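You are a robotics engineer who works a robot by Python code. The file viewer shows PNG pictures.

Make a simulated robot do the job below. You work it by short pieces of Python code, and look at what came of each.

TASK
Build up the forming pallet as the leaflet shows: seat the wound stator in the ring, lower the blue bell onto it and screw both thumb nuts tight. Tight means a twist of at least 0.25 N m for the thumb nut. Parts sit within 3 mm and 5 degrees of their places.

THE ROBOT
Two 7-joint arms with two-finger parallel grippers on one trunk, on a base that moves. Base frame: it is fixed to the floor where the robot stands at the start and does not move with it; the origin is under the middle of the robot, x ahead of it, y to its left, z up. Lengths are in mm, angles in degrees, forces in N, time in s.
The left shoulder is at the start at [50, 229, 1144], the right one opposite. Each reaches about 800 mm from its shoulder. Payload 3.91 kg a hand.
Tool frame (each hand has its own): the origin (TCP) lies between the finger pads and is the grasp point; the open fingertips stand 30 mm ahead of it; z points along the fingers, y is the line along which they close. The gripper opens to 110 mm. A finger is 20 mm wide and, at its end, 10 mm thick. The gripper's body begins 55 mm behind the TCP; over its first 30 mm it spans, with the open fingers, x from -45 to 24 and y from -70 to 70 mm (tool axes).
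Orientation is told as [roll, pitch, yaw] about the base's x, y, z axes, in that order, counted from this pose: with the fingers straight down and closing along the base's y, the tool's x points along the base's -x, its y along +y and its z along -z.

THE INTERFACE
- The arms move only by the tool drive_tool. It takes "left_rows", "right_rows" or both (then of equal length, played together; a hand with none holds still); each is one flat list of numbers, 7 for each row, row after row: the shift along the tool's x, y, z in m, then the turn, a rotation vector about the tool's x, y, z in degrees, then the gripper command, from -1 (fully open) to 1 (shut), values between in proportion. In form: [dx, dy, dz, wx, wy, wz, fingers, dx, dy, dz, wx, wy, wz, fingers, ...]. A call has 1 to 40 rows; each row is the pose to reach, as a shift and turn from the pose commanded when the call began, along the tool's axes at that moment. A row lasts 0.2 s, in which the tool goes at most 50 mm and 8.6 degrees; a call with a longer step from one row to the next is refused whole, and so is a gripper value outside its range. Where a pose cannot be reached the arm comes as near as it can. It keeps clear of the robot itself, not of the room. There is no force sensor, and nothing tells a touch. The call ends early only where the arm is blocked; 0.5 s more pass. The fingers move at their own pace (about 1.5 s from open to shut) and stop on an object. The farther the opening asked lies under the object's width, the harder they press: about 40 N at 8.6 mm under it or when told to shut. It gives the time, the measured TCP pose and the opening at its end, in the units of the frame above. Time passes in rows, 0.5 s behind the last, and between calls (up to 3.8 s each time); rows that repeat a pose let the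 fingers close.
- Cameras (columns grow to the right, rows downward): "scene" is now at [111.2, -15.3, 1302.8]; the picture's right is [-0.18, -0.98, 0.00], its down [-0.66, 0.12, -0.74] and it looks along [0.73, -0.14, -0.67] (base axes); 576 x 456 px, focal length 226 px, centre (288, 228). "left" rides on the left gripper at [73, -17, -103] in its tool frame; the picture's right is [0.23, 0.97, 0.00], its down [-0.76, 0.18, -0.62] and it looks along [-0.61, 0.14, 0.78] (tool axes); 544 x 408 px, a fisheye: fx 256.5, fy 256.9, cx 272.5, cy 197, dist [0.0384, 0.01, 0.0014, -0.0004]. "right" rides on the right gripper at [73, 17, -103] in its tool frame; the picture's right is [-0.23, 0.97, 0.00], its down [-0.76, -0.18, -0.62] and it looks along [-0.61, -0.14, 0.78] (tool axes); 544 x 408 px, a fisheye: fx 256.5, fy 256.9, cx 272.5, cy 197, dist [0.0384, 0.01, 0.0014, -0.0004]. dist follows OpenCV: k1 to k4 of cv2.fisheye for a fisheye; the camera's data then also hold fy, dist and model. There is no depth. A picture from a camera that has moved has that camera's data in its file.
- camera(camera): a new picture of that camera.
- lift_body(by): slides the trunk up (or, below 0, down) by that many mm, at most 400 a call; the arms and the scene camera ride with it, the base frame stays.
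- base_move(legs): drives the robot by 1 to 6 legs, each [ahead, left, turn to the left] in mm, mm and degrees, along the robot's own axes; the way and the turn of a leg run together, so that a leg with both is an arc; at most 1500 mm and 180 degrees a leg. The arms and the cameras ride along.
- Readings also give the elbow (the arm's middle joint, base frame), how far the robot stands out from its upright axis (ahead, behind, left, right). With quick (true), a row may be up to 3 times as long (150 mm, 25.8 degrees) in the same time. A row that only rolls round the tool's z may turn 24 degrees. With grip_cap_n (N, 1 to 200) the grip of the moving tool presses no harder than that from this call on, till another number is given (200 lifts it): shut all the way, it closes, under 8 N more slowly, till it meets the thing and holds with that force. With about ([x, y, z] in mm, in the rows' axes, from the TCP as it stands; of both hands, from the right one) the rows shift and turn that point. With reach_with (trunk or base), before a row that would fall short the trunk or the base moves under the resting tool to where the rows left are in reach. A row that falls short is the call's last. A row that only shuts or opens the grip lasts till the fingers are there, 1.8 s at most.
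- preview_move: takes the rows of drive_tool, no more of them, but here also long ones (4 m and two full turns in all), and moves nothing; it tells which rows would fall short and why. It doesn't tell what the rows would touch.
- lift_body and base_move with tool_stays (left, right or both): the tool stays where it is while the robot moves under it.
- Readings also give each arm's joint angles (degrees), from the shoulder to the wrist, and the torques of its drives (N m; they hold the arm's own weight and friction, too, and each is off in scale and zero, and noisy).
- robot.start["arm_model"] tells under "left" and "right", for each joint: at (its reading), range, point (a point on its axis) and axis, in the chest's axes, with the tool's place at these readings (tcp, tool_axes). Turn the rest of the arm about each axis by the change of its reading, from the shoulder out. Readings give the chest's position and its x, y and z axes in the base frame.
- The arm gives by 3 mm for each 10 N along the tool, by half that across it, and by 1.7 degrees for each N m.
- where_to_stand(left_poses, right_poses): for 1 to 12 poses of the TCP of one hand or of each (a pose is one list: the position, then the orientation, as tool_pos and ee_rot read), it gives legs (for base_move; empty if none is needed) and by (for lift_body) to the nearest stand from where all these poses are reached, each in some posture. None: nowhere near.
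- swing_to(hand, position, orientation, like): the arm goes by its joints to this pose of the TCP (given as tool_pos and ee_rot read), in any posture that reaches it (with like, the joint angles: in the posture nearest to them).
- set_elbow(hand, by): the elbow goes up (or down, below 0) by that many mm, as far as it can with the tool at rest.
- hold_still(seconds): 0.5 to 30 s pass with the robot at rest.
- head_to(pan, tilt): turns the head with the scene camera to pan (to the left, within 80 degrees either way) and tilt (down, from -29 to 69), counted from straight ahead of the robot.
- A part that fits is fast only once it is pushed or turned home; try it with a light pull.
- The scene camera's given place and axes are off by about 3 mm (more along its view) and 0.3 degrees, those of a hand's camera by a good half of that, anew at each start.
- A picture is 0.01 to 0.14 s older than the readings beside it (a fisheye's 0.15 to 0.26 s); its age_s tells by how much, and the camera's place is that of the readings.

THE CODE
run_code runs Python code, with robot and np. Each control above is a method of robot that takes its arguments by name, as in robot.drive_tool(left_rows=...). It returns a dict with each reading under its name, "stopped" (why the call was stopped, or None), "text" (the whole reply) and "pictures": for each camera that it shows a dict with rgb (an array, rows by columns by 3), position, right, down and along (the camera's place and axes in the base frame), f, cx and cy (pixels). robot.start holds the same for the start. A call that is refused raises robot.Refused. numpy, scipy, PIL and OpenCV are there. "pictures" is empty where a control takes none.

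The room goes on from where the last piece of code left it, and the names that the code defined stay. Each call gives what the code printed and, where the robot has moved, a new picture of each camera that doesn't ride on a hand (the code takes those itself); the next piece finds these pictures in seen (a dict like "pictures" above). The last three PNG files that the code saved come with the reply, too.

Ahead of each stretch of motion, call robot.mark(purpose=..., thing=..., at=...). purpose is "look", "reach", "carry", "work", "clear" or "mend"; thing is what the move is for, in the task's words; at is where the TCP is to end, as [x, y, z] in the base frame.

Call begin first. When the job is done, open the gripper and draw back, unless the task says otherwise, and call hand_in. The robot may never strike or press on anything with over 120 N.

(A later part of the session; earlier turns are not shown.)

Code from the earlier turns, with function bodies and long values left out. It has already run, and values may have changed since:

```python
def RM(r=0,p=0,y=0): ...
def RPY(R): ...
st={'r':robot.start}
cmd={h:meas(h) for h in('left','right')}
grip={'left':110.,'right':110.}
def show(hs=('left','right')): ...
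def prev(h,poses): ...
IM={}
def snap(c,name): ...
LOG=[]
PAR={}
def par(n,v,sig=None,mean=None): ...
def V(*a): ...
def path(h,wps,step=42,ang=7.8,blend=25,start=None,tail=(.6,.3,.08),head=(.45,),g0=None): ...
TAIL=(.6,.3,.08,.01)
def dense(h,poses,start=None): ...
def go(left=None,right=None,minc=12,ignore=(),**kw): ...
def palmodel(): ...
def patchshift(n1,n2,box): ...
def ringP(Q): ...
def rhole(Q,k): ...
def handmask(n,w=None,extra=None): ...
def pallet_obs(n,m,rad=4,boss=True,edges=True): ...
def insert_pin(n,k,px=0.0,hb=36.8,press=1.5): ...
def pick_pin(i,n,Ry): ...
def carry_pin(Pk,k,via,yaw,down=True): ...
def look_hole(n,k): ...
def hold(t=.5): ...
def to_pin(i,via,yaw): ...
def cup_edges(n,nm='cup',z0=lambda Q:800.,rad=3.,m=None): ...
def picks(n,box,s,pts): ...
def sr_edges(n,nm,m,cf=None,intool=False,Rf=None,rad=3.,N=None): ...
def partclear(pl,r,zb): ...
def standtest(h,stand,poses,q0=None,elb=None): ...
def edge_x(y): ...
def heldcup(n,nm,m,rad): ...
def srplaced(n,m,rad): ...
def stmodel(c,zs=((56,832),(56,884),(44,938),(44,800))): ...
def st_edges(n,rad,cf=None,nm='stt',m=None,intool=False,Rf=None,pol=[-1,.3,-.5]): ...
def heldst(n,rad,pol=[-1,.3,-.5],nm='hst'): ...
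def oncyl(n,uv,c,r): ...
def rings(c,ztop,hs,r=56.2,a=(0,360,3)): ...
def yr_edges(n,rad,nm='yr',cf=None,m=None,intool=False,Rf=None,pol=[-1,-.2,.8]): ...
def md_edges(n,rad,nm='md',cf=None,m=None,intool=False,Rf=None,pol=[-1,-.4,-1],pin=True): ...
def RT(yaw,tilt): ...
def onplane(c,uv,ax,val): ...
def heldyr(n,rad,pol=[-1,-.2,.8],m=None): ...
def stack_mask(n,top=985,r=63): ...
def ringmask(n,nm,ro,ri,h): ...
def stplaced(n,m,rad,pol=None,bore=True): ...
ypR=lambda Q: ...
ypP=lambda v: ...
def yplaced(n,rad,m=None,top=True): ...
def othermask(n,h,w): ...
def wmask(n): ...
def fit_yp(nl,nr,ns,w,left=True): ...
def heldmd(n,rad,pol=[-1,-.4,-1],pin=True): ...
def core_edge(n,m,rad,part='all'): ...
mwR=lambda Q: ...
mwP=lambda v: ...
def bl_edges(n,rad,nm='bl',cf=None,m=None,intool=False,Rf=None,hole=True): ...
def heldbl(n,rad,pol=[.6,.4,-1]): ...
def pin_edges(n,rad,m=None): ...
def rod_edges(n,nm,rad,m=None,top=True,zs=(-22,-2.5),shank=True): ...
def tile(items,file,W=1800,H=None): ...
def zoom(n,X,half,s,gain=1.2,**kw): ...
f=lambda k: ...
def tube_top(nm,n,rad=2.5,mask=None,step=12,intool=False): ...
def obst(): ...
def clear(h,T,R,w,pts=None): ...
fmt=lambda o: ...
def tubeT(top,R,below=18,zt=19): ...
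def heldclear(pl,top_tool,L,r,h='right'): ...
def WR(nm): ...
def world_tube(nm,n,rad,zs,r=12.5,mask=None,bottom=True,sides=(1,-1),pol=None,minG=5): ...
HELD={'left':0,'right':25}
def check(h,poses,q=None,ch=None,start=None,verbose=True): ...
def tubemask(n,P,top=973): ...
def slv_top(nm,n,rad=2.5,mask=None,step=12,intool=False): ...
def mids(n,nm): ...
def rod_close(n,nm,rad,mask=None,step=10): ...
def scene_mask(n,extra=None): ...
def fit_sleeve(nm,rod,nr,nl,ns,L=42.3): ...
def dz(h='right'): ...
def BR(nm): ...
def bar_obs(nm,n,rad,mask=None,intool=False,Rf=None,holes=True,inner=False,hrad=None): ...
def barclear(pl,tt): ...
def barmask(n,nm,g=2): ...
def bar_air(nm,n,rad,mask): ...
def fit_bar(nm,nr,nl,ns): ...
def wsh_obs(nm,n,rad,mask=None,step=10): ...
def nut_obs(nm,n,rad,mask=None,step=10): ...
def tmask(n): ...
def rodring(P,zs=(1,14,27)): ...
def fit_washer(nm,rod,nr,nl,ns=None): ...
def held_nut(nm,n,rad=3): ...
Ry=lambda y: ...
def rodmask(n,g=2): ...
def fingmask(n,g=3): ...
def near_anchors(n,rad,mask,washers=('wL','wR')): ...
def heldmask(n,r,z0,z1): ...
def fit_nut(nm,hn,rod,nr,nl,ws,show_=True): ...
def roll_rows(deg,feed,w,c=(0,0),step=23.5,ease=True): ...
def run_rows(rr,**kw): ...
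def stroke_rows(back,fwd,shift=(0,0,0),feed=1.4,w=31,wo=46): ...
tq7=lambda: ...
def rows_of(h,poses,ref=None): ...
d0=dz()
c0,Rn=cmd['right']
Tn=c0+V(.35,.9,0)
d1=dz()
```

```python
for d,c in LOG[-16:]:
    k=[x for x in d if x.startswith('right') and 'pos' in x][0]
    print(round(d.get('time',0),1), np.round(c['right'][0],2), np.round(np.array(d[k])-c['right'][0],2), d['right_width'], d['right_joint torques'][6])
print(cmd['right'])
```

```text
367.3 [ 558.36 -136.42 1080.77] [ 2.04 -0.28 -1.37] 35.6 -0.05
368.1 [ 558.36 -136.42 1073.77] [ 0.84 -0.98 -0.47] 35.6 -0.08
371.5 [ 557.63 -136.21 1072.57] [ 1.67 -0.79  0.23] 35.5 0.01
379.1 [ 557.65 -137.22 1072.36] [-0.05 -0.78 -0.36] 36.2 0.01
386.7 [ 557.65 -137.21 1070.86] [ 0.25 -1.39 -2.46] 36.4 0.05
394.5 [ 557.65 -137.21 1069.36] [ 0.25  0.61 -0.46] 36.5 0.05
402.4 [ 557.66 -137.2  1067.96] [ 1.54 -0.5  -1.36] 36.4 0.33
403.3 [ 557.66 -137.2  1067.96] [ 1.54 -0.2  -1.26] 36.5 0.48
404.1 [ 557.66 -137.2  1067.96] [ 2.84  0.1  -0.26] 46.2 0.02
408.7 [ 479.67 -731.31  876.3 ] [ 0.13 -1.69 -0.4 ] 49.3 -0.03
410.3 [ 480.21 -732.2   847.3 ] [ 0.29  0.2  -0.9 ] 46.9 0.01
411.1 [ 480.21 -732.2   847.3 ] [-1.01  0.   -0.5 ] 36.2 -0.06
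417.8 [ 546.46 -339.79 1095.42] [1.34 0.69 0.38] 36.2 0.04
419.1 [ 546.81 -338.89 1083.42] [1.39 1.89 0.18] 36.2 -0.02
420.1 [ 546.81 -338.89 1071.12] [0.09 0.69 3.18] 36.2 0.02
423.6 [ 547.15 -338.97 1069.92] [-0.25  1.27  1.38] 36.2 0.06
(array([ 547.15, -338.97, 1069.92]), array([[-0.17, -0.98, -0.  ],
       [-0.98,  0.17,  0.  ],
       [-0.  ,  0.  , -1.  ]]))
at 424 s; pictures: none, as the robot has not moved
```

```python
r=run_rows(stroke_rows(322,322,(-0.5,.15,-1.2))); print(tq7())
snap('right','r121'); snap('left','l97')
fit_nut('mE','hm3','rodR','r121','l97','wR')
```

```text
t 431.2 stopped None base [178.0, -96.0, -3.4] chest z 1284.1
  right [ 547.4 -336.9 1069. ] [-0.1, 0.1, 79.8] w 36.4 | meas-cmd [ 0.31  1.55 -0.72] [-0.34 -0.24 -0.2 ]
    q [66.9, 54.7, -67.9, 121.1, -99.9, 99.1, 159.7] tq [9.44, -0.15, 5.18, 2.98, 0.37, -0.26, 0.03] elb [379.8, -584.7, 1213.5]
0.03
Traceback (most recent call last):
  File "code207", line 25, in fit_nut
    held_nut(hn,nr); T,R=toolpose(nr); tt=PAR[hn][:3]; par(nm,[*(T+R@tt),0,0],[1.5,1.5,1.0,.7,.7]); C=lambda Q:Q[nm][:3]-V(0,0,.4)
    ~~~~~~~~^^^^^^^
  File "code205", line 8, in held_nut
    circ((nm,'o'),n,[nm,'nd'],heldP(nm,(0,0,-.4)),lambda Q:Q['nd'][0]-.25,'away',r_,pol=[-1,-.6,1],mask=fm,step=6,minG=4,intool=True,Rf=heldR(nm))
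    ~~~~^^^^^^^^^^^^^^^^^^^^^^^^^^^^^^^^^^^^^^^^^^^^^^^^^^^^^^^^^^^^^^^^^^^^^^^^^^^^^^^^^^^^^^^^^^^^^^^^^^^^^^^^^^^^^^^^^^^^^^^^^^^^^^^^^^^^^^^^^^
  File "code15", line 6, in circ
    X=cf(PAR)+rf(PAR)*ang(ts)@Rm(PAR).T; v=c['position']-X; v/=np.linalg.norm(v,axis=1)[:,None]; d=(v*(ang(ts)@Rm(PAR).T)).sum(1)
      ~~^^^^^
  File "code30", line 5, in <lambda>
    def heldP(name,v=(0,0,0)): return lambda Q:Q[name][:3]+heldR(name)(Q)@(np.array(v(Q) if callable(v) else v,float))
                                               ~^^^^^^
KeyError: 'hm3'
at 431 s; pictures: scene
```

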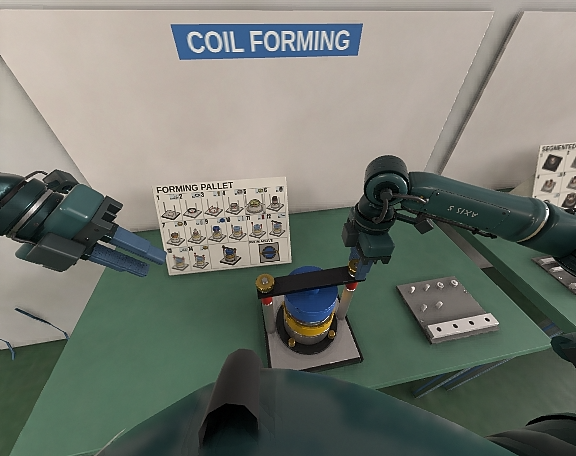

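```python
par('hm3',list(PAR['hm2']),[1.5,1,1.5,1.5,1.5,1e-3])
fit_nut('mE','hm3','rodR','r121','l97','wR')
```

```text
hm3 [-0.57  0.25 17.4   0.54 -1.2   0.  ] +- [0.73 0.24 1.05 1.18 1.17 0.  ]
mE [ 547.08 -337.09 1053.03    0.     -0.01] +- [0.31 0.42 0.36 0.61 0.62]
mEl [18.51  6.4 ] +- [0.36 0.41]
n_r121 [-0.25  0.09 -0.09  0.01  0.05  0.01] +- [0.28 0.36 0.38 0.08 0.07 0.08]
n_l97 [-0.2   0.01  0.11 -0.05  0.04 -0.08] +- [0.31 0.33 0.33 0.05 0.05 0.06]
top - rod [-0.03  0.96 -0.99]
kin [ 0.07  1.16 -1.43] [-0.06  0.03 79.88] in tool [-0.36  0.31 16.96]
r121 [("('bfin', 'L', -1, 0)", 0.58, 3), ("('mE', 'o')", -0.01, 20), ("('mE', 'i')", -0.73, 27)]
l97 [("('bfin', 'L', 1, 0)", 0.2, 54), ("('bfin', 'E', 1, 0)", 0.21, 18), ("('bfin', 'E', 1, 1)", -0.36, 11), ("('bfin', 'L', -1, 1)", 0.18, 43), ("('wR', 'o')", 0.65, 5), ("('mE', 'o')", -0.04, 36), ("('mE', 'i')", -0.08, 24)]
at 431 s; pictures: a.png
```

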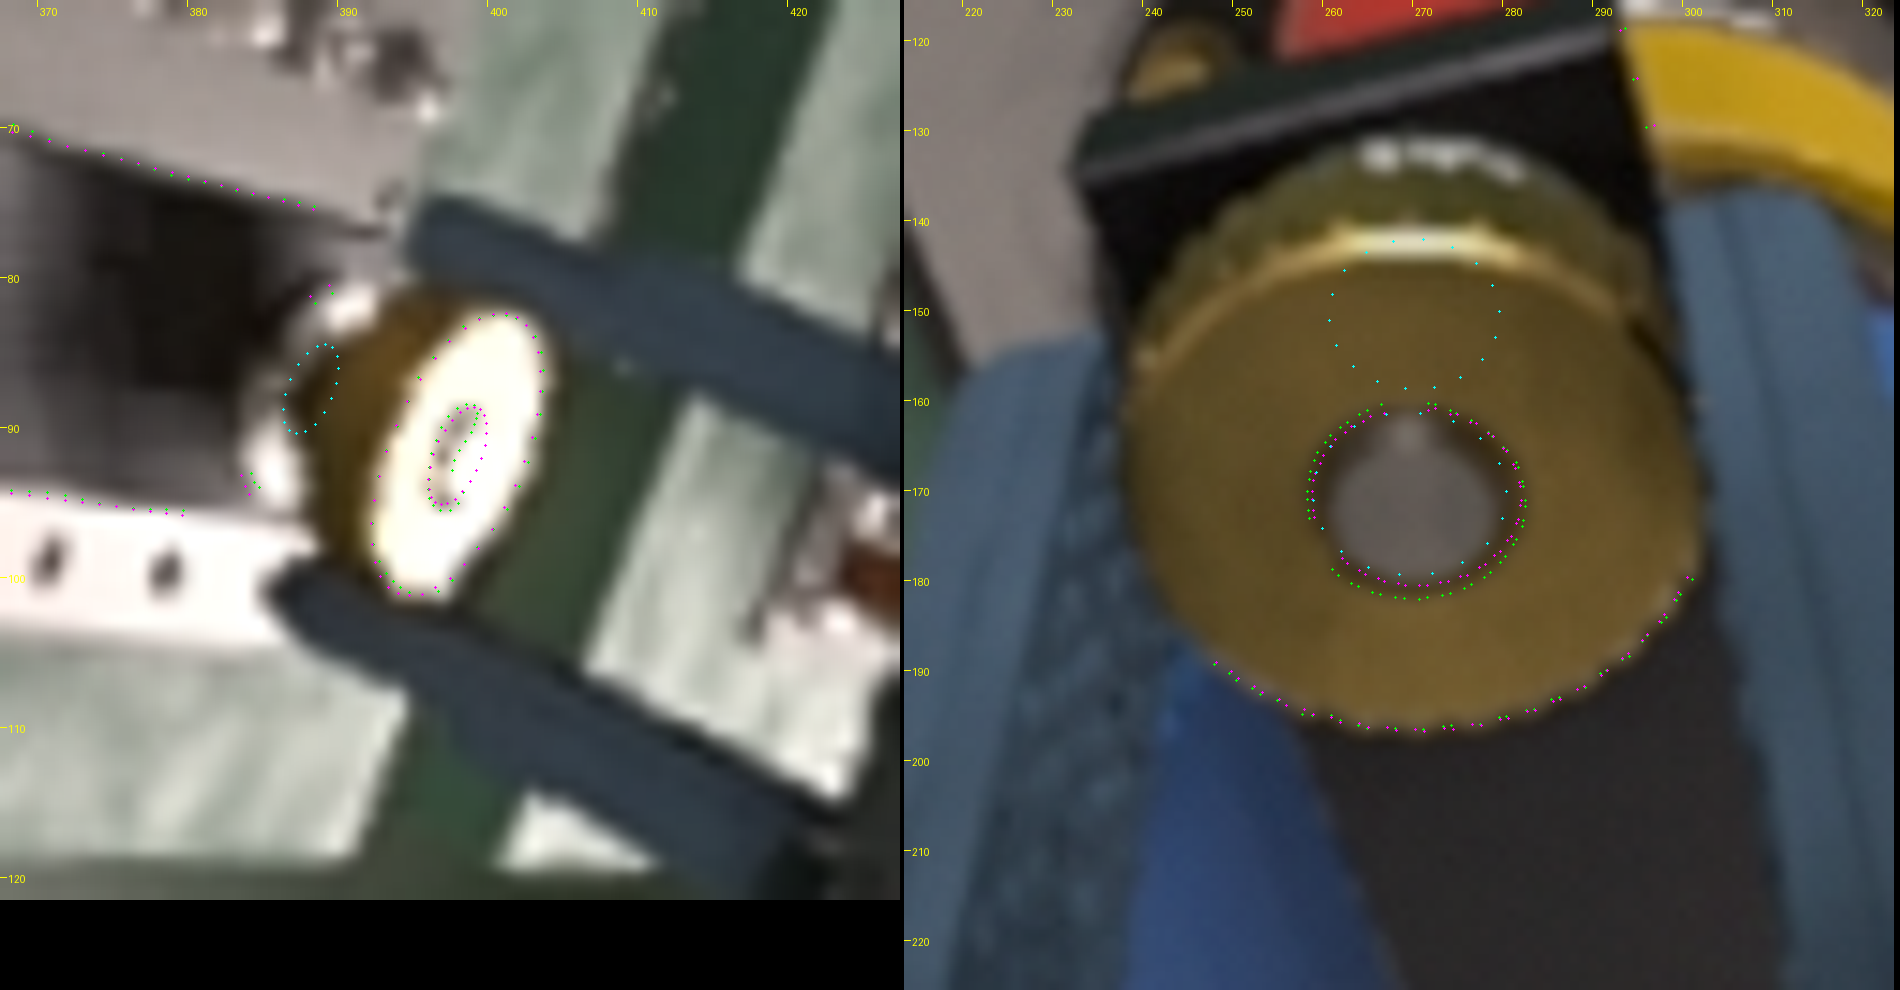

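```python
for k in range(2):
    r=run_rows(stroke_rows(322,322,feed=1.5)); print(tq7())
    if r['stopped'] or tq7()>0.18: break
snap('right','r122'); snap('left','l98')
par('hm4',list(PAR['hm3']),[1.5,1,1.5,1.5,1.5,1e-3])
fit_nut('mF','hm4','rodR','r122','l98','wR')
```

```text
t 438.8 stopped None base [178.0, -96.0, -3.4] chest z 1285.0
  right [ 546.8 -337.7 1068. ] [-0.1, 0.0, 79.9] w 36.1 | meas-cmd [-0.28  0.75 -0.22] [-0.24 -0.26 -0.1 ]
    q [66.7, 54.6, -67.9, 121.0, -100.1, 99.1, 159.7] tq [9.76, 1.11, 5.62, 1.77, -0.02, 0.11, 0.0] elb [377.9, -581.7, 1215.7]
0.0
t 446.4 stopped None base [178.0, -95.9, -3.4] chest z 1284.9
  right [ 547.2 -338.4 1065.3] [0.0, 0.0, 79.9] w 35.9 | meas-cmd [ 0.12  0.04 -1.42] [-0.23 -0.16 -0.1 ]
    q [65.6, 54.5, -67.2, 120.9, -100.8, 99.2, 159.4] tq [10.04, 1.34, 5.25, 1.69, -0.16, -0.06, 0.07] elb [379.4, -579.9, 1211.3]
0.07
hm4 [-0.21  0.51 17.16  1.01 -1.18  0.  ] +- [0.84 0.3  1.11 1.28 1.28 0.  ]
mF [ 546.78 -337.83 1049.75    0.     -0.08] +- [0.33 0.43 0.36 0.63 0.64]
mFl [18.43  6.3 ] +- [0.38 0.4 ]
n_r122 [-0.1  -0.05 -0.07 -0.    0.05  0.01] +- [0.28 0.35 0.38 0.07 0.07 0.08]
n_l98 [-0.25 -0.11  0.09 -0.05  0.08 -0.09] +- [0.31 0.33 0.33 0.05 0.05 0.06]
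top - rod [-0.32  0.23 -4.27]
kin [-0.27  1.15 -5.61] [ 0.01  0.02 79.93] in tool [ 0.71  0.41 15.82]
r122 [("('bfin', 'L', -1, 0)", -0.02, 2), ("('mF', 'o')", -0.05, 20), ("('mF', 'i')", -0.97, 13)]
l98 [("('bfin', 'L', 1, 0)", 0.41, 55), ("('bfin', 'E', 1, 0)", 0.12, 18), ("('bfin', 'E', 1, 1)", -0.44, 11), ("('bfin', 'L', -1, 1)", 0.09, 43), ("('mF', 'o')", -0.07, 36), ("('mF', 'i')", 0.02, 24)]
at 446 s; pictures: scene, a.png
```

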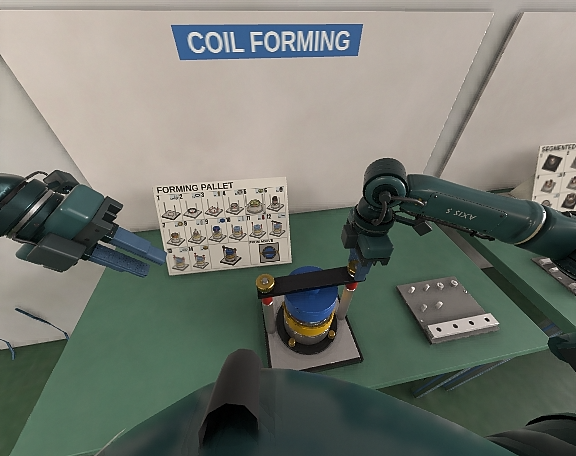

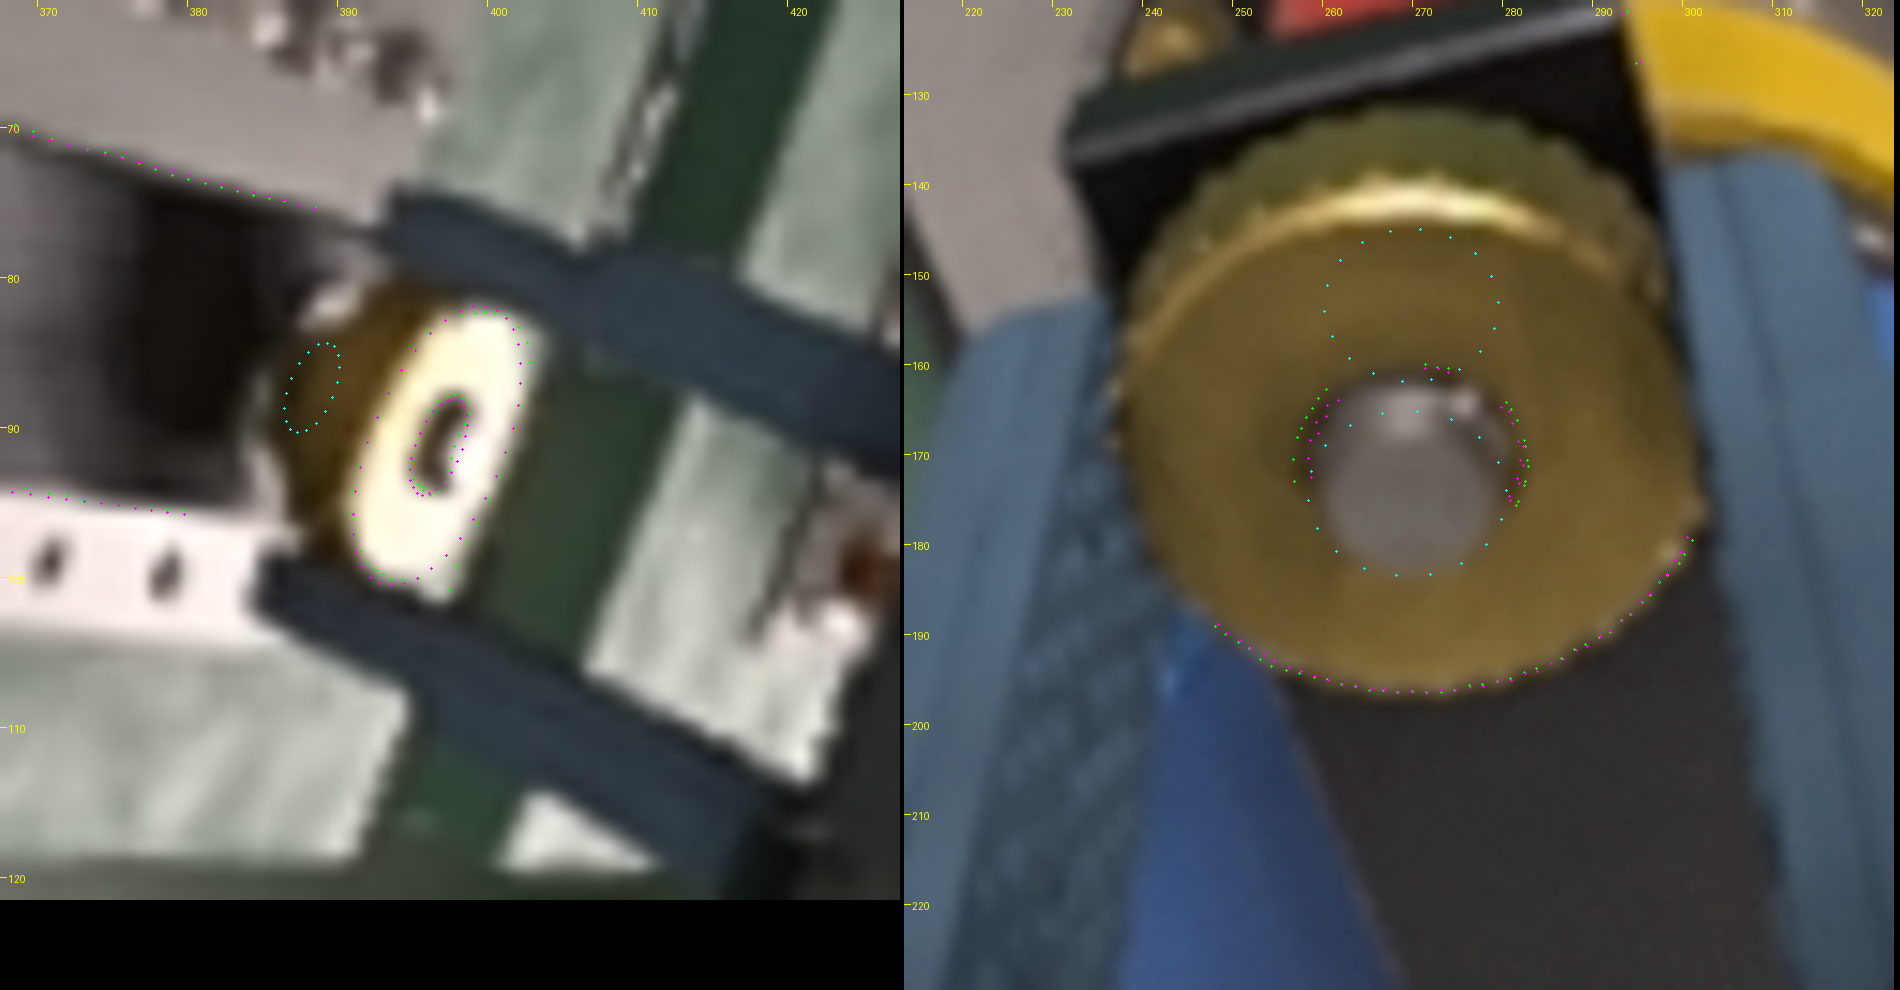

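```python
r=run_rows(stroke_rows(322,322,feed=1.4)); print(tq7())
snap('right','r123'); snap('left','l99')
par('hm5',list(PAR['hm4']),[1.5,1,1.5,1.5,1.5,1e-3])
fit_nut('mG','hm5','rodR','r123','l99','wR')
```

```text
t 454.1 stopped None base [177.9, -95.9, -3.4] chest z 1281.2
  right [ 547.3 -336.4 1064.4] [0.0, -0.3, 80.0] w 35.3 | meas-cmd [ 0.22  2.03 -0.92] [ 0.07 -0.21 -0.  ]
    q [66.2, 54.6, -67.4, 120.9, -100.2, 99.1, 159.4] tq [10.65, 2.27, 5.62, 1.3, -0.44, -0.23, -0.02] elb [378.9, -581.3, 1210.8]
-0.02
hm5 [-0.2   0.45 17.1   1.33 -1.02  0.  ] +- [0.94 0.37 1.14 1.37 1.44 0.  ]
mG [ 546.69 -337.35 1048.89   -0.19    0.05] +- [0.33 0.39 0.35 0.65 0.66]
mGl [18.53  6.07] +- [0.38 0.39]
n_r123 [-0.27 -0.49  0.06 -0.06  0.11  0.04] +- [0.24 0.28 0.34 0.06 0.06 0.07]
n_l99 [-0.24 -0.04  0.02 -0.03  0.08 -0.08] +- [0.31 0.33 0.34 0.05 0.05 0.06]
top - rod [-0.42  0.7  -5.13]
kin [-0.45  1.72 -6.64] [ 0.05 -0.16 80.03] in tool [ 0.79  0.24 15.59]
r123 [("('bfin', 'L', 1, 1)", 0.56, 7), ("('bfin', 'L', -1, 0)", 0.97, 2), ("('mG', 'o')", 0.04, 20), ("('mG', 'i')", -1.2, 2)]
l99 [("('bfin', 'L', 1, 0)", 0.55, 55), ("('bfin', 'E', 1, 0)", 0.19, 18), ("('bfin', 'E', 1, 1)", -0.42, 11), ("('bfin', 'L', -1, 1)", 0.14, 44), ("('mG', 'o')", -0.13, 36), ("('mG', 'i')", 0.17, 24)]
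at 454 s; pictures: scene, a.png
```

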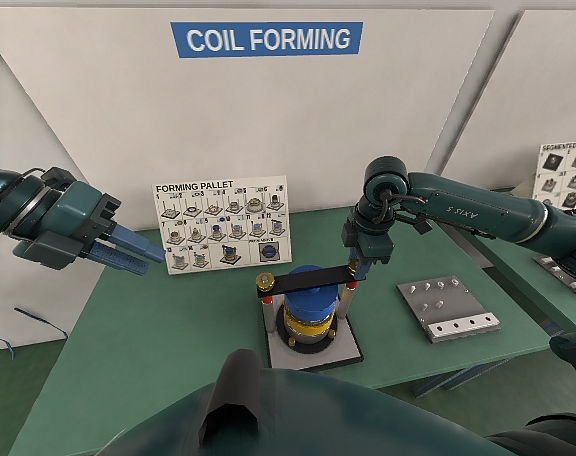

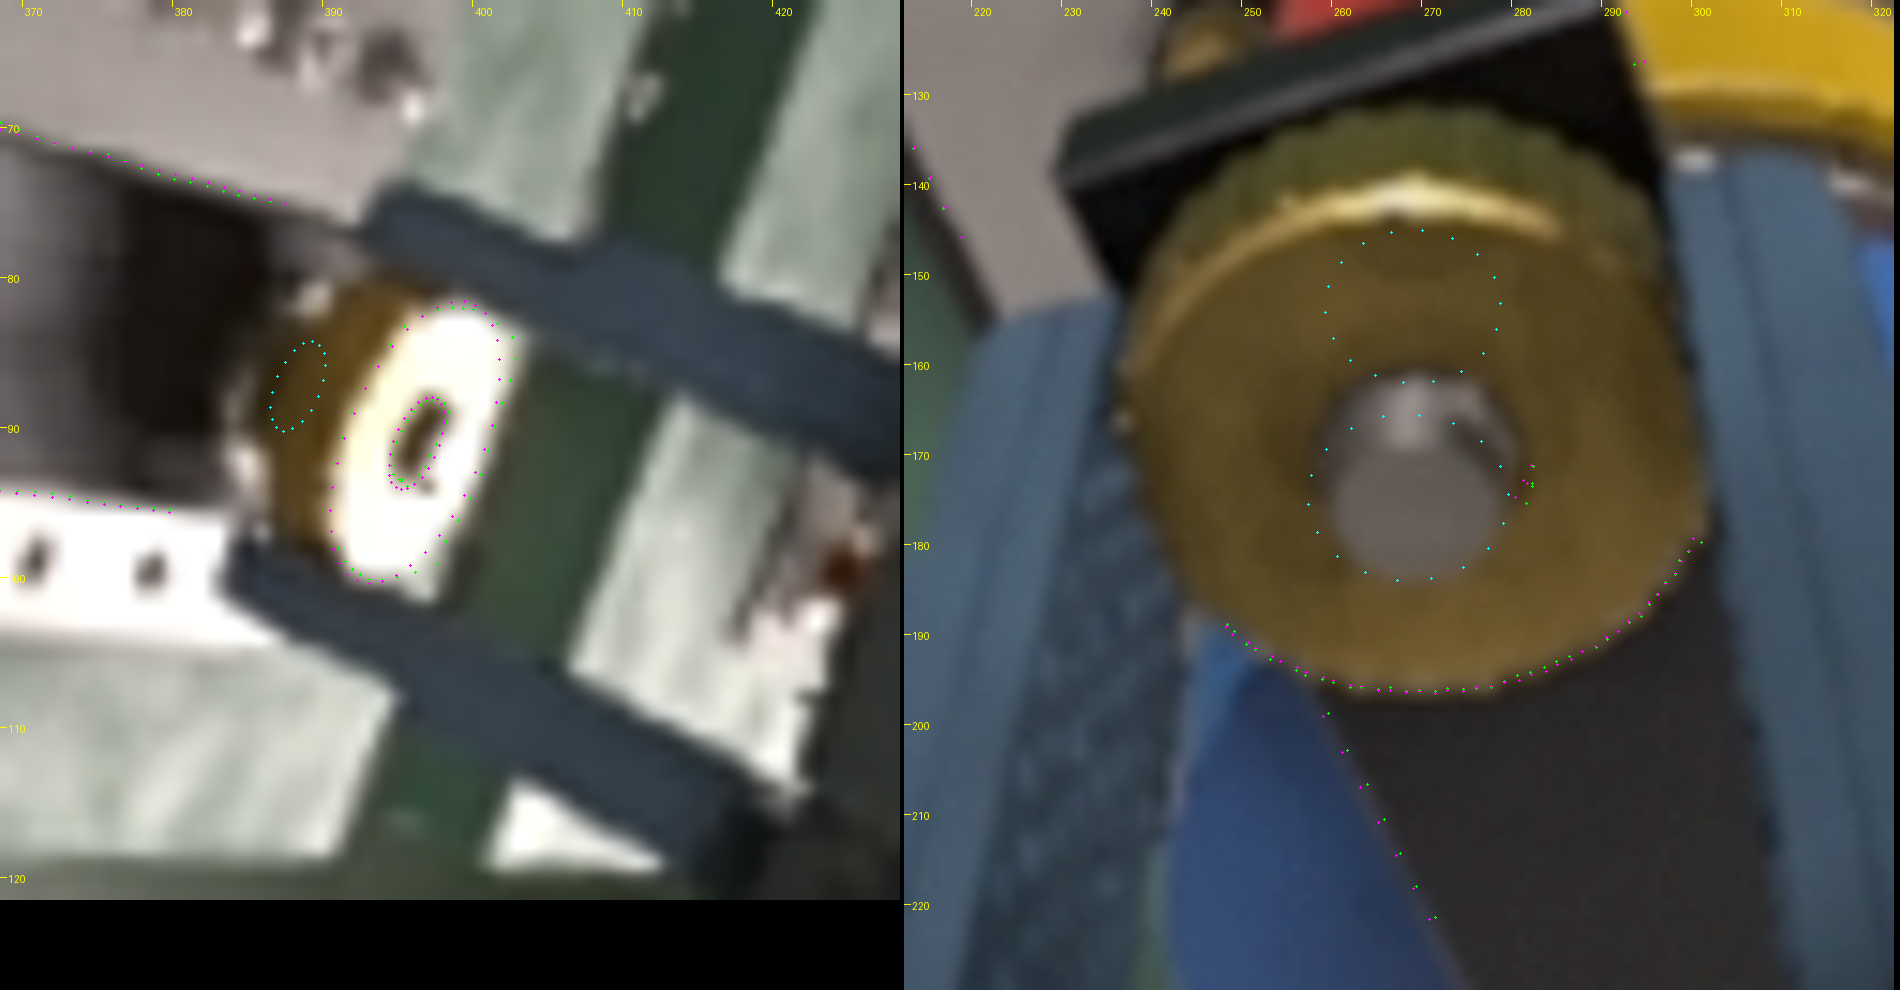

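```python
for n in [k for k in IM if k.startswith('r1') and len(k)==4][-14:]:
    print(n,np.round(IM[n]['tcp'][0],1),IM[n]['width'])
print([ (k,np.round(PAR[k][:3],2)) for k in PAR if len(k)==2 and k[0] in 'mn' and len(PAR[k])>=3])
```

```text
r110 [ 557.9 -138.6 1068.4] 36.4
r111 [ 557.9 -136.6 1068.9] 36.5
r112 [ 559.2 -137.7 1066.6] 36.4
r113 [ 559.2 -137.4 1066.7] 36.5
r114 [ 479.8 -733.   875.9] 49.3
r115 [ 480.5 -732.   846.4] 46.9
r116 [ 479.2 -732.2  846.8] 36.2
r117 [ 547.8 -339.1 1095.8] 36.2
r118 [ 548.2 -337.  1083.6] 36.2
r119 [ 546.9 -338.2 1074.3] 36.2
r120 [ 546.9 -337.7 1071.3] 36.2
r121 [ 547.4 -336.9 1069. ] 36.4
r122 [ 547.2 -338.4 1065.3] 35.9
r123 [ 547.3 -336.4 1064.4] 35.3
[('mw', array([ 552.74, -237.11,  991.4 ])), ('mp', array([ 553.67, -239.63, 1010.53])), ('nd', array([18.53,  6.3 , 10.92])), ('nA', array([ 557.97, -137.99, 1076.52])), ('nB', array([ 558.47, -138.16, 1068.09])), ('nC', array([ 558.8 , -137.97, 1060.99])), ('nD', array([ 557.86, -138.3 , 1055.82])), ('nE', array([ 558.53, -137.89, 1054.43])), ('nF', array([ 558.4 , -138.04, 1053.04])), ('nG', array([ 558.65, -138.85, 1050.7 ])), ('nH', array([ 559.11, -137.8 , 1050.37])), ('nI', array([ 559.14, -138.89, 1048.31])), ('mA', array([ 546.36, -338.96, 1078.73])), ('mB', array([ 545.85, -337.29, 1066.97])), ('mC', array([ 546.26, -337.7 , 1056.19])), ('mD', array([ 546.23, -337.38, 1054.22])), ('mE', array([ 547.08, -337.09, 1053.03])), ('mF', array([ 546.78, -337.83, 1049.75])), ('mG', array([ 546.69, -337.35, 1048.89]))]
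at 454 s; pictures: none, as the robot has not moved
```

```python
from PIL import Image, ImageDraw
def crop_(n,box=(230,128,310,203),s=6):
    im=Image.fromarray(IM[n]['rgb']).crop(box).resize(((box[2]-box[0])*s,(box[3]-box[1])*s),Image.BICUBIC); ImageDraw.Draw(im).text((4,4),n,fill=(255,255,0)); return im
ims=[crop_(n) for n in('r110','r111','r112','r113','r120','r121','r122','r123')]
W,H=ims[0].size; o=Image.new('RGB',(W*4,H*2))
for i,im in enumerate(ims): o.paste(im,((i%4)*W,(i//4)*H))
o.save('a.png')
```

```text
at 454 s; pictures: a.png
```

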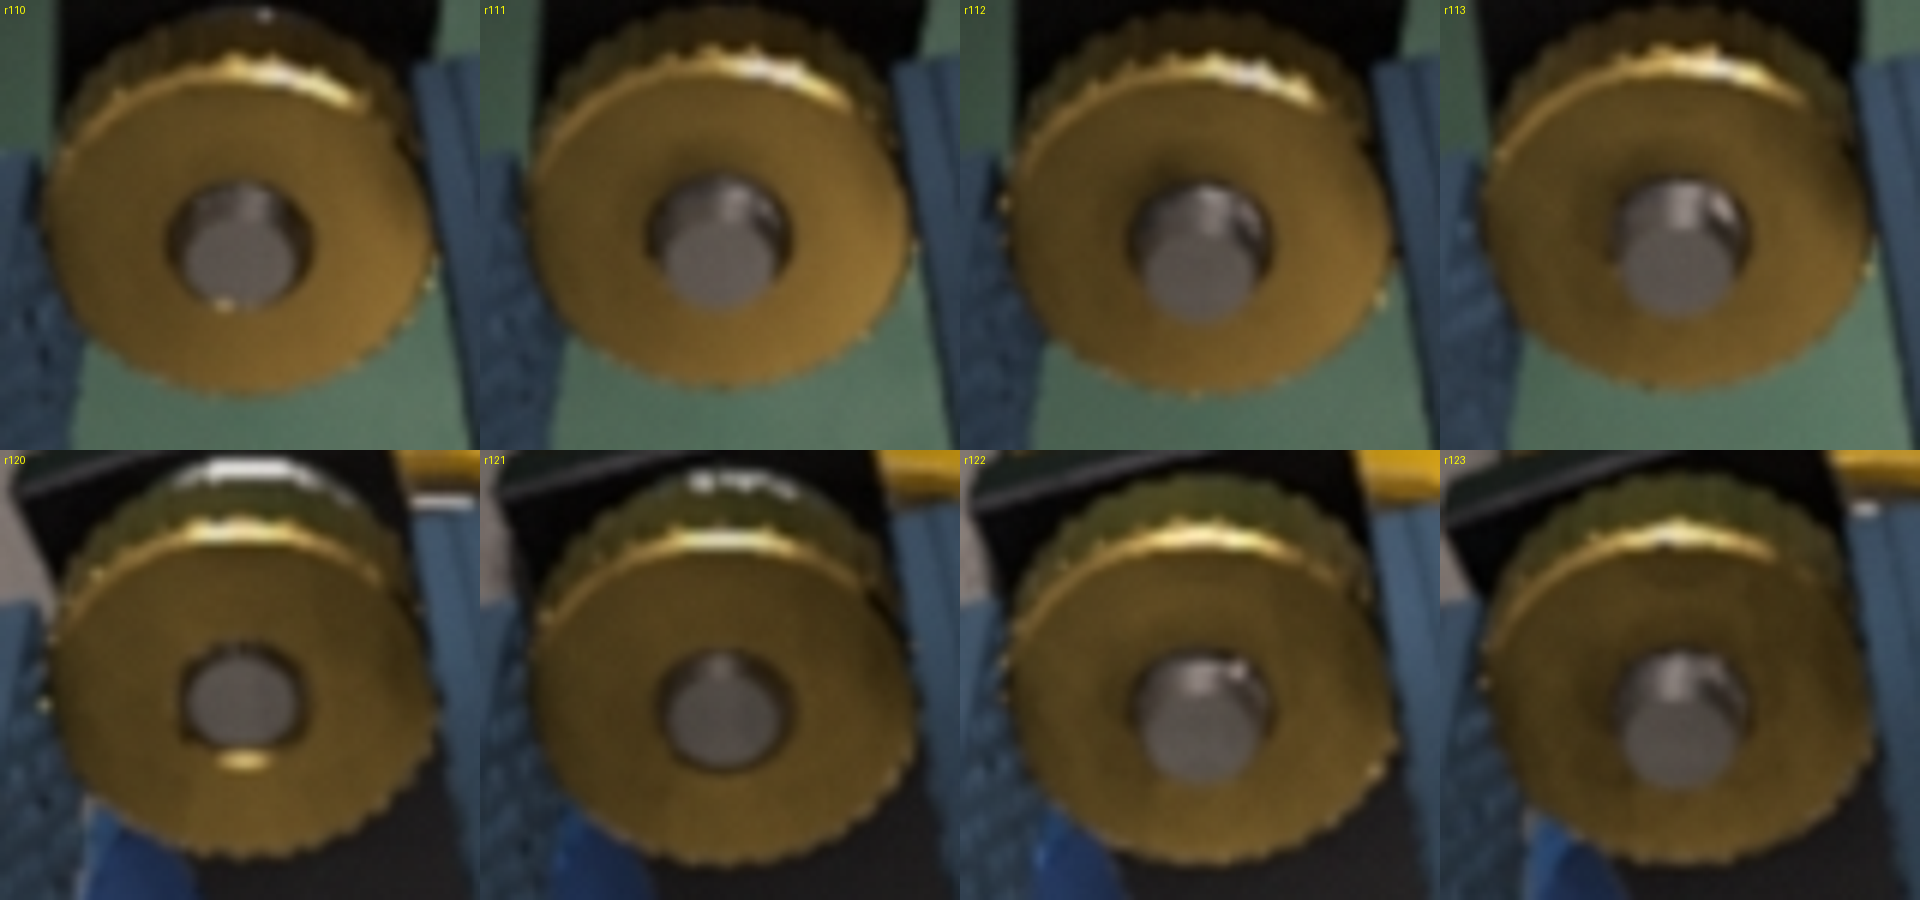

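```python
r=run_rows([(V(0,0,0),0,25),(V(0,0,0),4.5,25),(V(0,0,0),9,25)]); print(tq7())
snap('right','r124'); snap('left','l100')
for d,c in LOG[-22:]:
    k=[x for x in d if x.startswith('right') and 'rot' in x][0]
    print(round(d.get('time',0),1), np.round(RPY(c['right'][1]),2), d[k], d['right_width'], d['right_joint torques'][6], d['right_joint angles'][6] if 'right_joint angles' in d else '')
```

```text
t 455.4 stopped None base [178.0, -96.0, -3.4] chest z 1281.2
  right [ 547.5 -336.2 1064.4] [0.0, -0.2, 72.4] w 35.0 | meas-cmd [ 0.42  2.23 -0.92] [-0.03 -0.23  1.4 ]
    q [65.8, 54.5, -66.9, 120.9, -100.3, 99.3, 167.0] tq [9.89, 2.02, 5.44, 1.25, -0.2, 0.11, 0.86] elb [377.1, -581.9, 1205.9]
0.86
366.3 [ 0.02 -0.38 62.2 ] [0.2, -0.2, 61.8] 35.6 0.02 -158.3
367.3 [ 0.02 -0.38 62.2 ] [0.2, -0.2, 61.8] 35.6 -0.05 -158.5
368.1 [ 0.02 -0.38 62.2 ] [0.2, 0.0, 61.8] 35.6 -0.08 -158.5
371.5 [ -0.23  -0.31 102.2 ] [0.0, -0.2, 102.3] 35.5 0.01 160.4
379.1 [ -0.23  -0.31 102.2 ] [0.0, -0.4, 102.2] 36.2 0.01 160.5
386.7 [ -0.23  -0.31 102.2 ] [0.0, -0.4, 102.0] 36.4 0.05 160.6
394.5 [ -0.23  -0.31 102.2 ] [0.0, -0.4, 102.3] 36.5 0.05 160.5
402.4 [ -0.23  -0.31 102.2 ] [0.0, 0.0, 102.8] 36.4 0.33 160.1
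403.3 [-0.18 -0.34 93.2 ] [-0.1, -0.4, 94.0] 36.5 0.48 168.6
404.1 [-0.18 -0.34 93.2 ] [0.1, -0.2, 92.8] 46.2 0.02 169.7
408.7 [   0.    0. -172.] [0.1, -0.5, -171.9] 49.3 -0.03 -26.6
410.3 [   0.03    0.03 -172.01] [0.3, 0.2, -172.0] 46.9 0.01 -28.1
411.1 [   0.03    0.03 -172.01] [0.0, 0.3, -172.2] 36.2 -0.06 -28.7
417.8 [ 0.28 -0.02 40.  ] [0.2, -0.1, 39.9] 36.2 0.04 -159.4
419.1 [ 0.28 -0.02 40.  ] [0.2, -0.1, 39.8] 36.2 -0.02 -159.3
420.1 [ 0.28 -0.02 40.  ] [0.1, -0.1, 39.8] 36.2 0.02 -159.6
423.6 [ 0.2  -0.19 80.  ] [0.0, 0.0, 79.9] 36.2 0.06 159.6
431.2 [ 0.2  -0.19 80.  ] [-0.1, 0.1, 79.8] 36.4 0.03 159.7
438.8 [ 0.2  -0.19 80.  ] [-0.1, 0.0, 79.9] 36.1 0.0 159.7
446.4 [ 0.2  -0.19 80.  ] [0.0, 0.0, 79.9] 35.9 0.07 159.4
454.1 [ 0.2  -0.19 80.  ] [0.0, -0.3, 80.0] 35.3 -0.02 159.4
455.4 [ 0.22 -0.16 71.  ] [0.0, -0.2, 72.4] 35.0 0.86 167.0
at 455 s; pictures: scene
```

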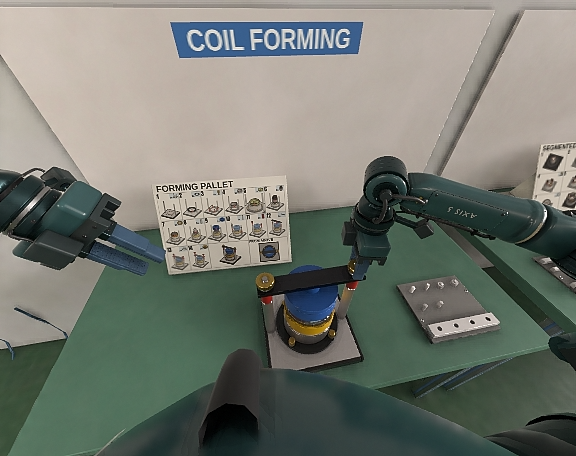

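```python
par('hm6',list(PAR['hm5']),[1.5,1,1.5,1.5,1.5,1e-3])
fit_nut('mH','hm6','rodR','r124','l100','wR',show_=False)
o=Image.new('RGB',(1088*2,816))
for i,n in enumerate(('l100','r124')): o.paste(Image.fromarray(IM[n]['rgb']).resize((1088,816),Image.BICUBIC),(1088*i,0))
o.save('a.png')
print(cmd['left'],grip,TAIL)
```

```text
hm6 [ 0.06  0.36 17.07  1.43 -0.81  0.  ] +- [0.94 0.44 1.15 1.44 1.45 0.  ]
mH [ 546.95 -337.1  1049.17   -0.17   -0.01] +- [0.36 0.39 0.36 0.65 0.67]
mHl [18.56  6.07] +- [0.41 0.4 ]
n_r124 [-0.99 -0.32 -0.11 -0.05  0.17  0.1 ] +- [0.24 0.29 0.34 0.06 0.06 0.07]
n_l100 [-0.19 -0.06  0.06 -0.04  0.07 -0.07] +- [0.31 0.33 0.33 0.05 0.05 0.06]
top - rod [-0.16  0.96 -4.85]
kin [-0.07  1.7  -6.  ] [ 0.1  -0.12 72.55] in tool [ 0.79  0.23 15.92]
r124 [("('bfin', 'L', 1, 1)", -0.17, 6), ("('mH', 'o')", 0.02, 20)]
l100 [("('bfin', 'L', 1, 0)", 0.7, 54), ("('bfin', 'E', 1, 0)", 0.22, 18), ("('bfin', 'E', 1, 1)", -0.33, 13), ("('bfin', 'L', -1, 1)", 0.17, 42), ("('mH', 'o')", -0.15, 27), ("('mH', 'i')", 0.16, 24)]
(array([ 546.15,   41.08, 1189.02]), array([[ 1.  , -0.09,  0.  ],
       [-0.07, -0.81, -0.58],
       [ 0.05,  0.57, -0.82]])) {'left': 32.0, 'right': 25} (0.6, 0.3, 0.08, 0.01)
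at 455 s; pictures: none, as the robot has not moved
```

```python
o.resize((1904,714),Image.LANCZOS).save('b.png')
p0,R0=cmd['right']
print(RPY(R0))
for tgt,yaw in (((480,-400,1180),40),((470,-410,1170),20),((450,-400,1170),0)):
    pl=path('right',[(p0,R0,46),(p0+V(0,0,45),R0,60),(V(*tgt),RM(0,0,yaw),80)],g0=46,tail=TAIL)
    check('right',pl)
```

```text
[ 0. -0. -0.]
right 10 rows; err 0.0 q [ 76.  71. -54. 131. -78. 110. 126.] margins [94. 76. 81. 13. 65.  5.  3.] elbow [ 312. -625. 1264.] {'body': 74, 'wrist': 94, 'cam': 131, 'fing': 19, 'fore': 174, 'upper': 270}
right 8 rows; err 0.0 q [ 74.  75. -54. 133. -79. 108. 144.] margins [96. 72. 81. 11. 65.  7.  3.] elbow [ 290. -632. 1266.] {'body': 73, 'wrist': 93, 'cam': 131, 'fing': 18, 'fore': 173, 'upper': 269}
right 8 rows; err 0.0 q [ 74.  76. -53. 137. -76. 107. 167.] margins [96. 71. 81.  7. 65.  8.  2.] elbow [ 283. -633. 1269.] {'body': 74, 'wrist': 94, 'cam': 131, 'fing': 18, 'fore': 173, 'upper': 269}
at 455 s; pictures: b.png
```

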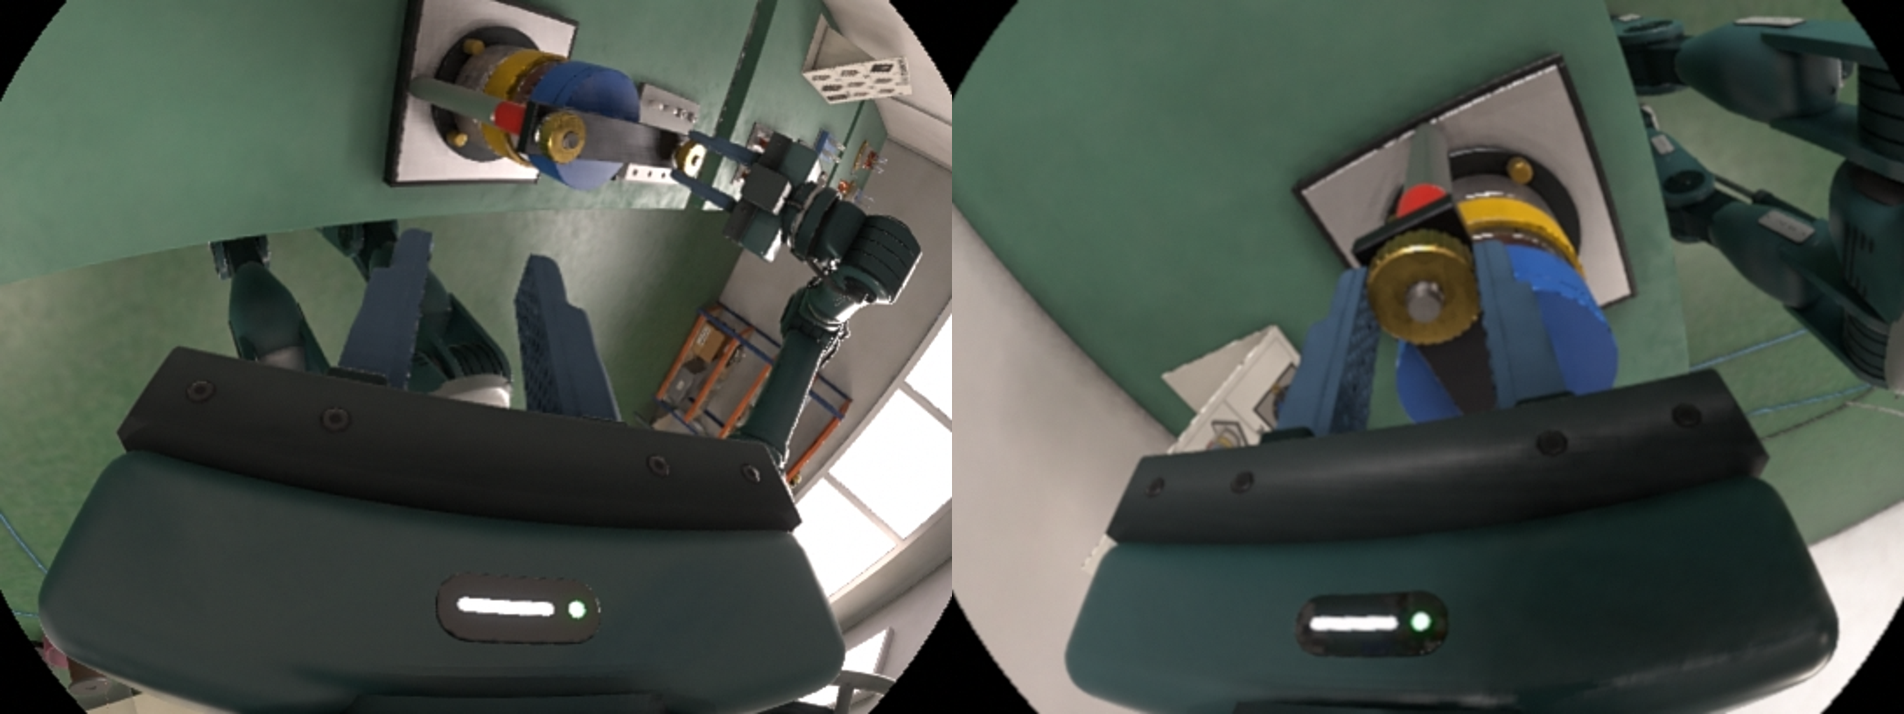

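```python
R0=np.diag([-1.,1,-1])
pc,Rc=cmd['right']; print(RPY(Rc), RM(0,0,0))
for tgt,rpy in (((520,-470,1160),(0,0,95)),((520,-480,1160),(0,0,110)),((540,-500,1170),(15,0,100))):
    pl=path('right',[(pc+V(0,0,50),Rc,60),(V(*tgt),RM(*rpy),100)],g0=46,tail=TAIL)
    check('right',pl)
pl=path('right',[(pc+V(0,0,50),Rc,60),(V(520,-470,1160),RM(0,0,95),110)],g0=46,tail=TAIL)
for p,R,w in pl: print(np.round(p),RPY(R),round(w))
_=prev('right',pl)
```

```text
[ 0.22 -0.16 71.  ] [[-1.  0.  0.]
 [ 0.  1.  0.]
 [ 0.  0. -1.]]
right 9 rows; err 0.0 q [ 72.  77. -56. 119. -86. 106. 123.] margins [98. 70. 81. 22. 65.  9.  3.] elbow [ 282. -633. 1265.] {'body': 73, 'wrist': 93, 'cam': 130, 'fing': 17, 'fore': 173, 'upper': 269}
right 10 rows; err 0.0 q [ 72.  78. -56. 118. -86. 106. 106.] margins [98. 69. 81. 22. 65.  9.  3.] elbow [ 276. -635. 1267.] {'body': 74, 'wrist': 94, 'cam': 131, 'fing': 19, 'fore': 174, 'upper': 269}
right 9 rows; err 1.1 q [ 95.  69. -83. 102. -80. 115. 112.] margins [75. 78. 64. 23. 65.  0.  3.] elbow [ 324. -621. 1295.] {'body': 74, 'wrist': 94, 'cam': 131, 'fing': 19, 'fore': 174, 'upper': 270}
[ 547. -338. 1081.] [ 0.22 -0.16 71.  ] 50
[ 546. -345. 1113.] [ 0.22 -0.16 71.42] 61
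[ 540. -374. 1128.] [ 0.16 -0.13 77.55] 74
[ 533. -406. 1138.] [ 0.1  -0.09 83.38] 86
[ 527. -438. 1149.] [ 0.05 -0.05 89.22] 98
[ 523. -458. 1156.] [ 0.02 -0.02 92.72] 105
[ 521. -467. 1159.] [ 0.   -0.   94.47] 109
[ 520. -470. 1160.] [ 0.   -0.   94.94] 110
[ 520. -470. 1160.] [ 0.  0. 95.] 110
every row is in reach
at 455 s; pictures: scene
```

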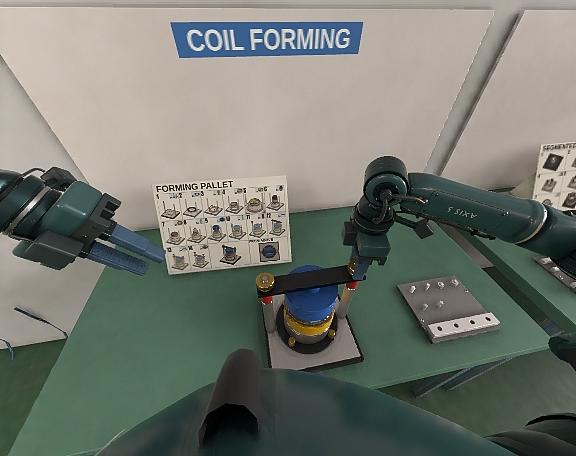

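```python
robot.mark(purpose='clear',thing='second thumb nut',at=[520,-470,1160])
r=run_rows([(V(0,0,0),0,46)]); HELD['right']=0; print(tq7())
assert st['r']['right_width']>43
pc,Rc=cmd['right']
pl=path('right',[(pc+V(0,0,50),Rc,60),(V(520,-470,1160),RM(0,0,95),110)],g0=46,tail=TAIL)
r=go(right=pl); show(['right','left'])
snap('right','r125'); snap('left','l101'); snap('scene','s70')
o=Image.new('RGB',(1904,714))
for i,n in enumerate(('l101','r125')): o.paste(Image.fromarray(IM[n]['rgb']).resize((952,714),Image.BICUBIC),(952*i,0))
o.save('a.png')
Image.fromarray(IM['s70']['rgb']).crop((140,165,400,385)).resize((1300,1100),Image.BICUBIC).save('b.png')
```

```text
t 456.0 stopped None base [178.0, -96.0, -3.4] chest z 1281.2
  right [ 547.5 -336.4 1064.4] [0.0, -0.2, 70.9] w 45.3 | meas-cmd [ 0.42  2.03 -0.92] [-0.04 -0.22 -0.1 ]
    q [65.8, 54.5, -66.8, 120.9, -100.4, 99.4, 168.5] tq [9.92, 1.45, 5.33, 2.15, -0.13, 0.1, 0.02] elb [377.1, -581.9, 1205.9]
0.02
right 9 rows; err 0.0 q [ 72.  77. -56. 119. -86. 106. 123.] margins [98. 70. 81. 22. 65.  9.  3.] elbow [ 282. -633. 1265.] {'body': 73, 'wrist': 93, 'cam': 130, 'fing': 17, 'fore': 173, 'upper': 269}
t 457.9 stopped None base [178.0, -96.0, -3.4] chest z 1284.1
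  right [ 520.  -468.7 1160. ] [-0.3, -0.1, 94.7] w 108.2 | meas-cmd [0.  1.3 0. ] [ 0.13 -0.29 -0.3 ]
    q [71.5, 76.7, -56.2, 119.4, -85.9, 105.5, 123.9] tq [8.68, 1.66, 5.11, 0.7, -0.22, 0.17, 0.05] elb [281.0, -632.6, 1270.4]
t 457.9 stopped None base [178.0, -96.0, -3.4] chest z 1284.1
  right [ 520.  -468.7 1160. ] [-0.3, -0.1, 94.7] w 108.2 | meas-cmd [0.  1.3 0. ] [ 0.13 -0.29 -0.3 ]
    q [71.5, 76.7, -56.2, 119.4, -85.9, 105.5, 123.9] tq [8.68, 1.66, 5.11, 0.7, -0.22, 0.17, 0.05] elb [281.0, -632.6, 1270.4]
  left [ 546.1   42.7 1190. ] [35.1, 3.1, 176.1] w 31.3 | meas-cmd [-0.05  1.62  0.98] [-0.04 -0.07  0.08]
    q [101.8, 69.4, -90.4, 126.0, -62.4, 65.5, 52.7] tq [8.36, -1.75, 6.67, -1.49, 0.25, -0.42, 0.11] elb [383.7, 401.7, 1309.1]
at 458 s; pictures: scene, a.png, b.png
```

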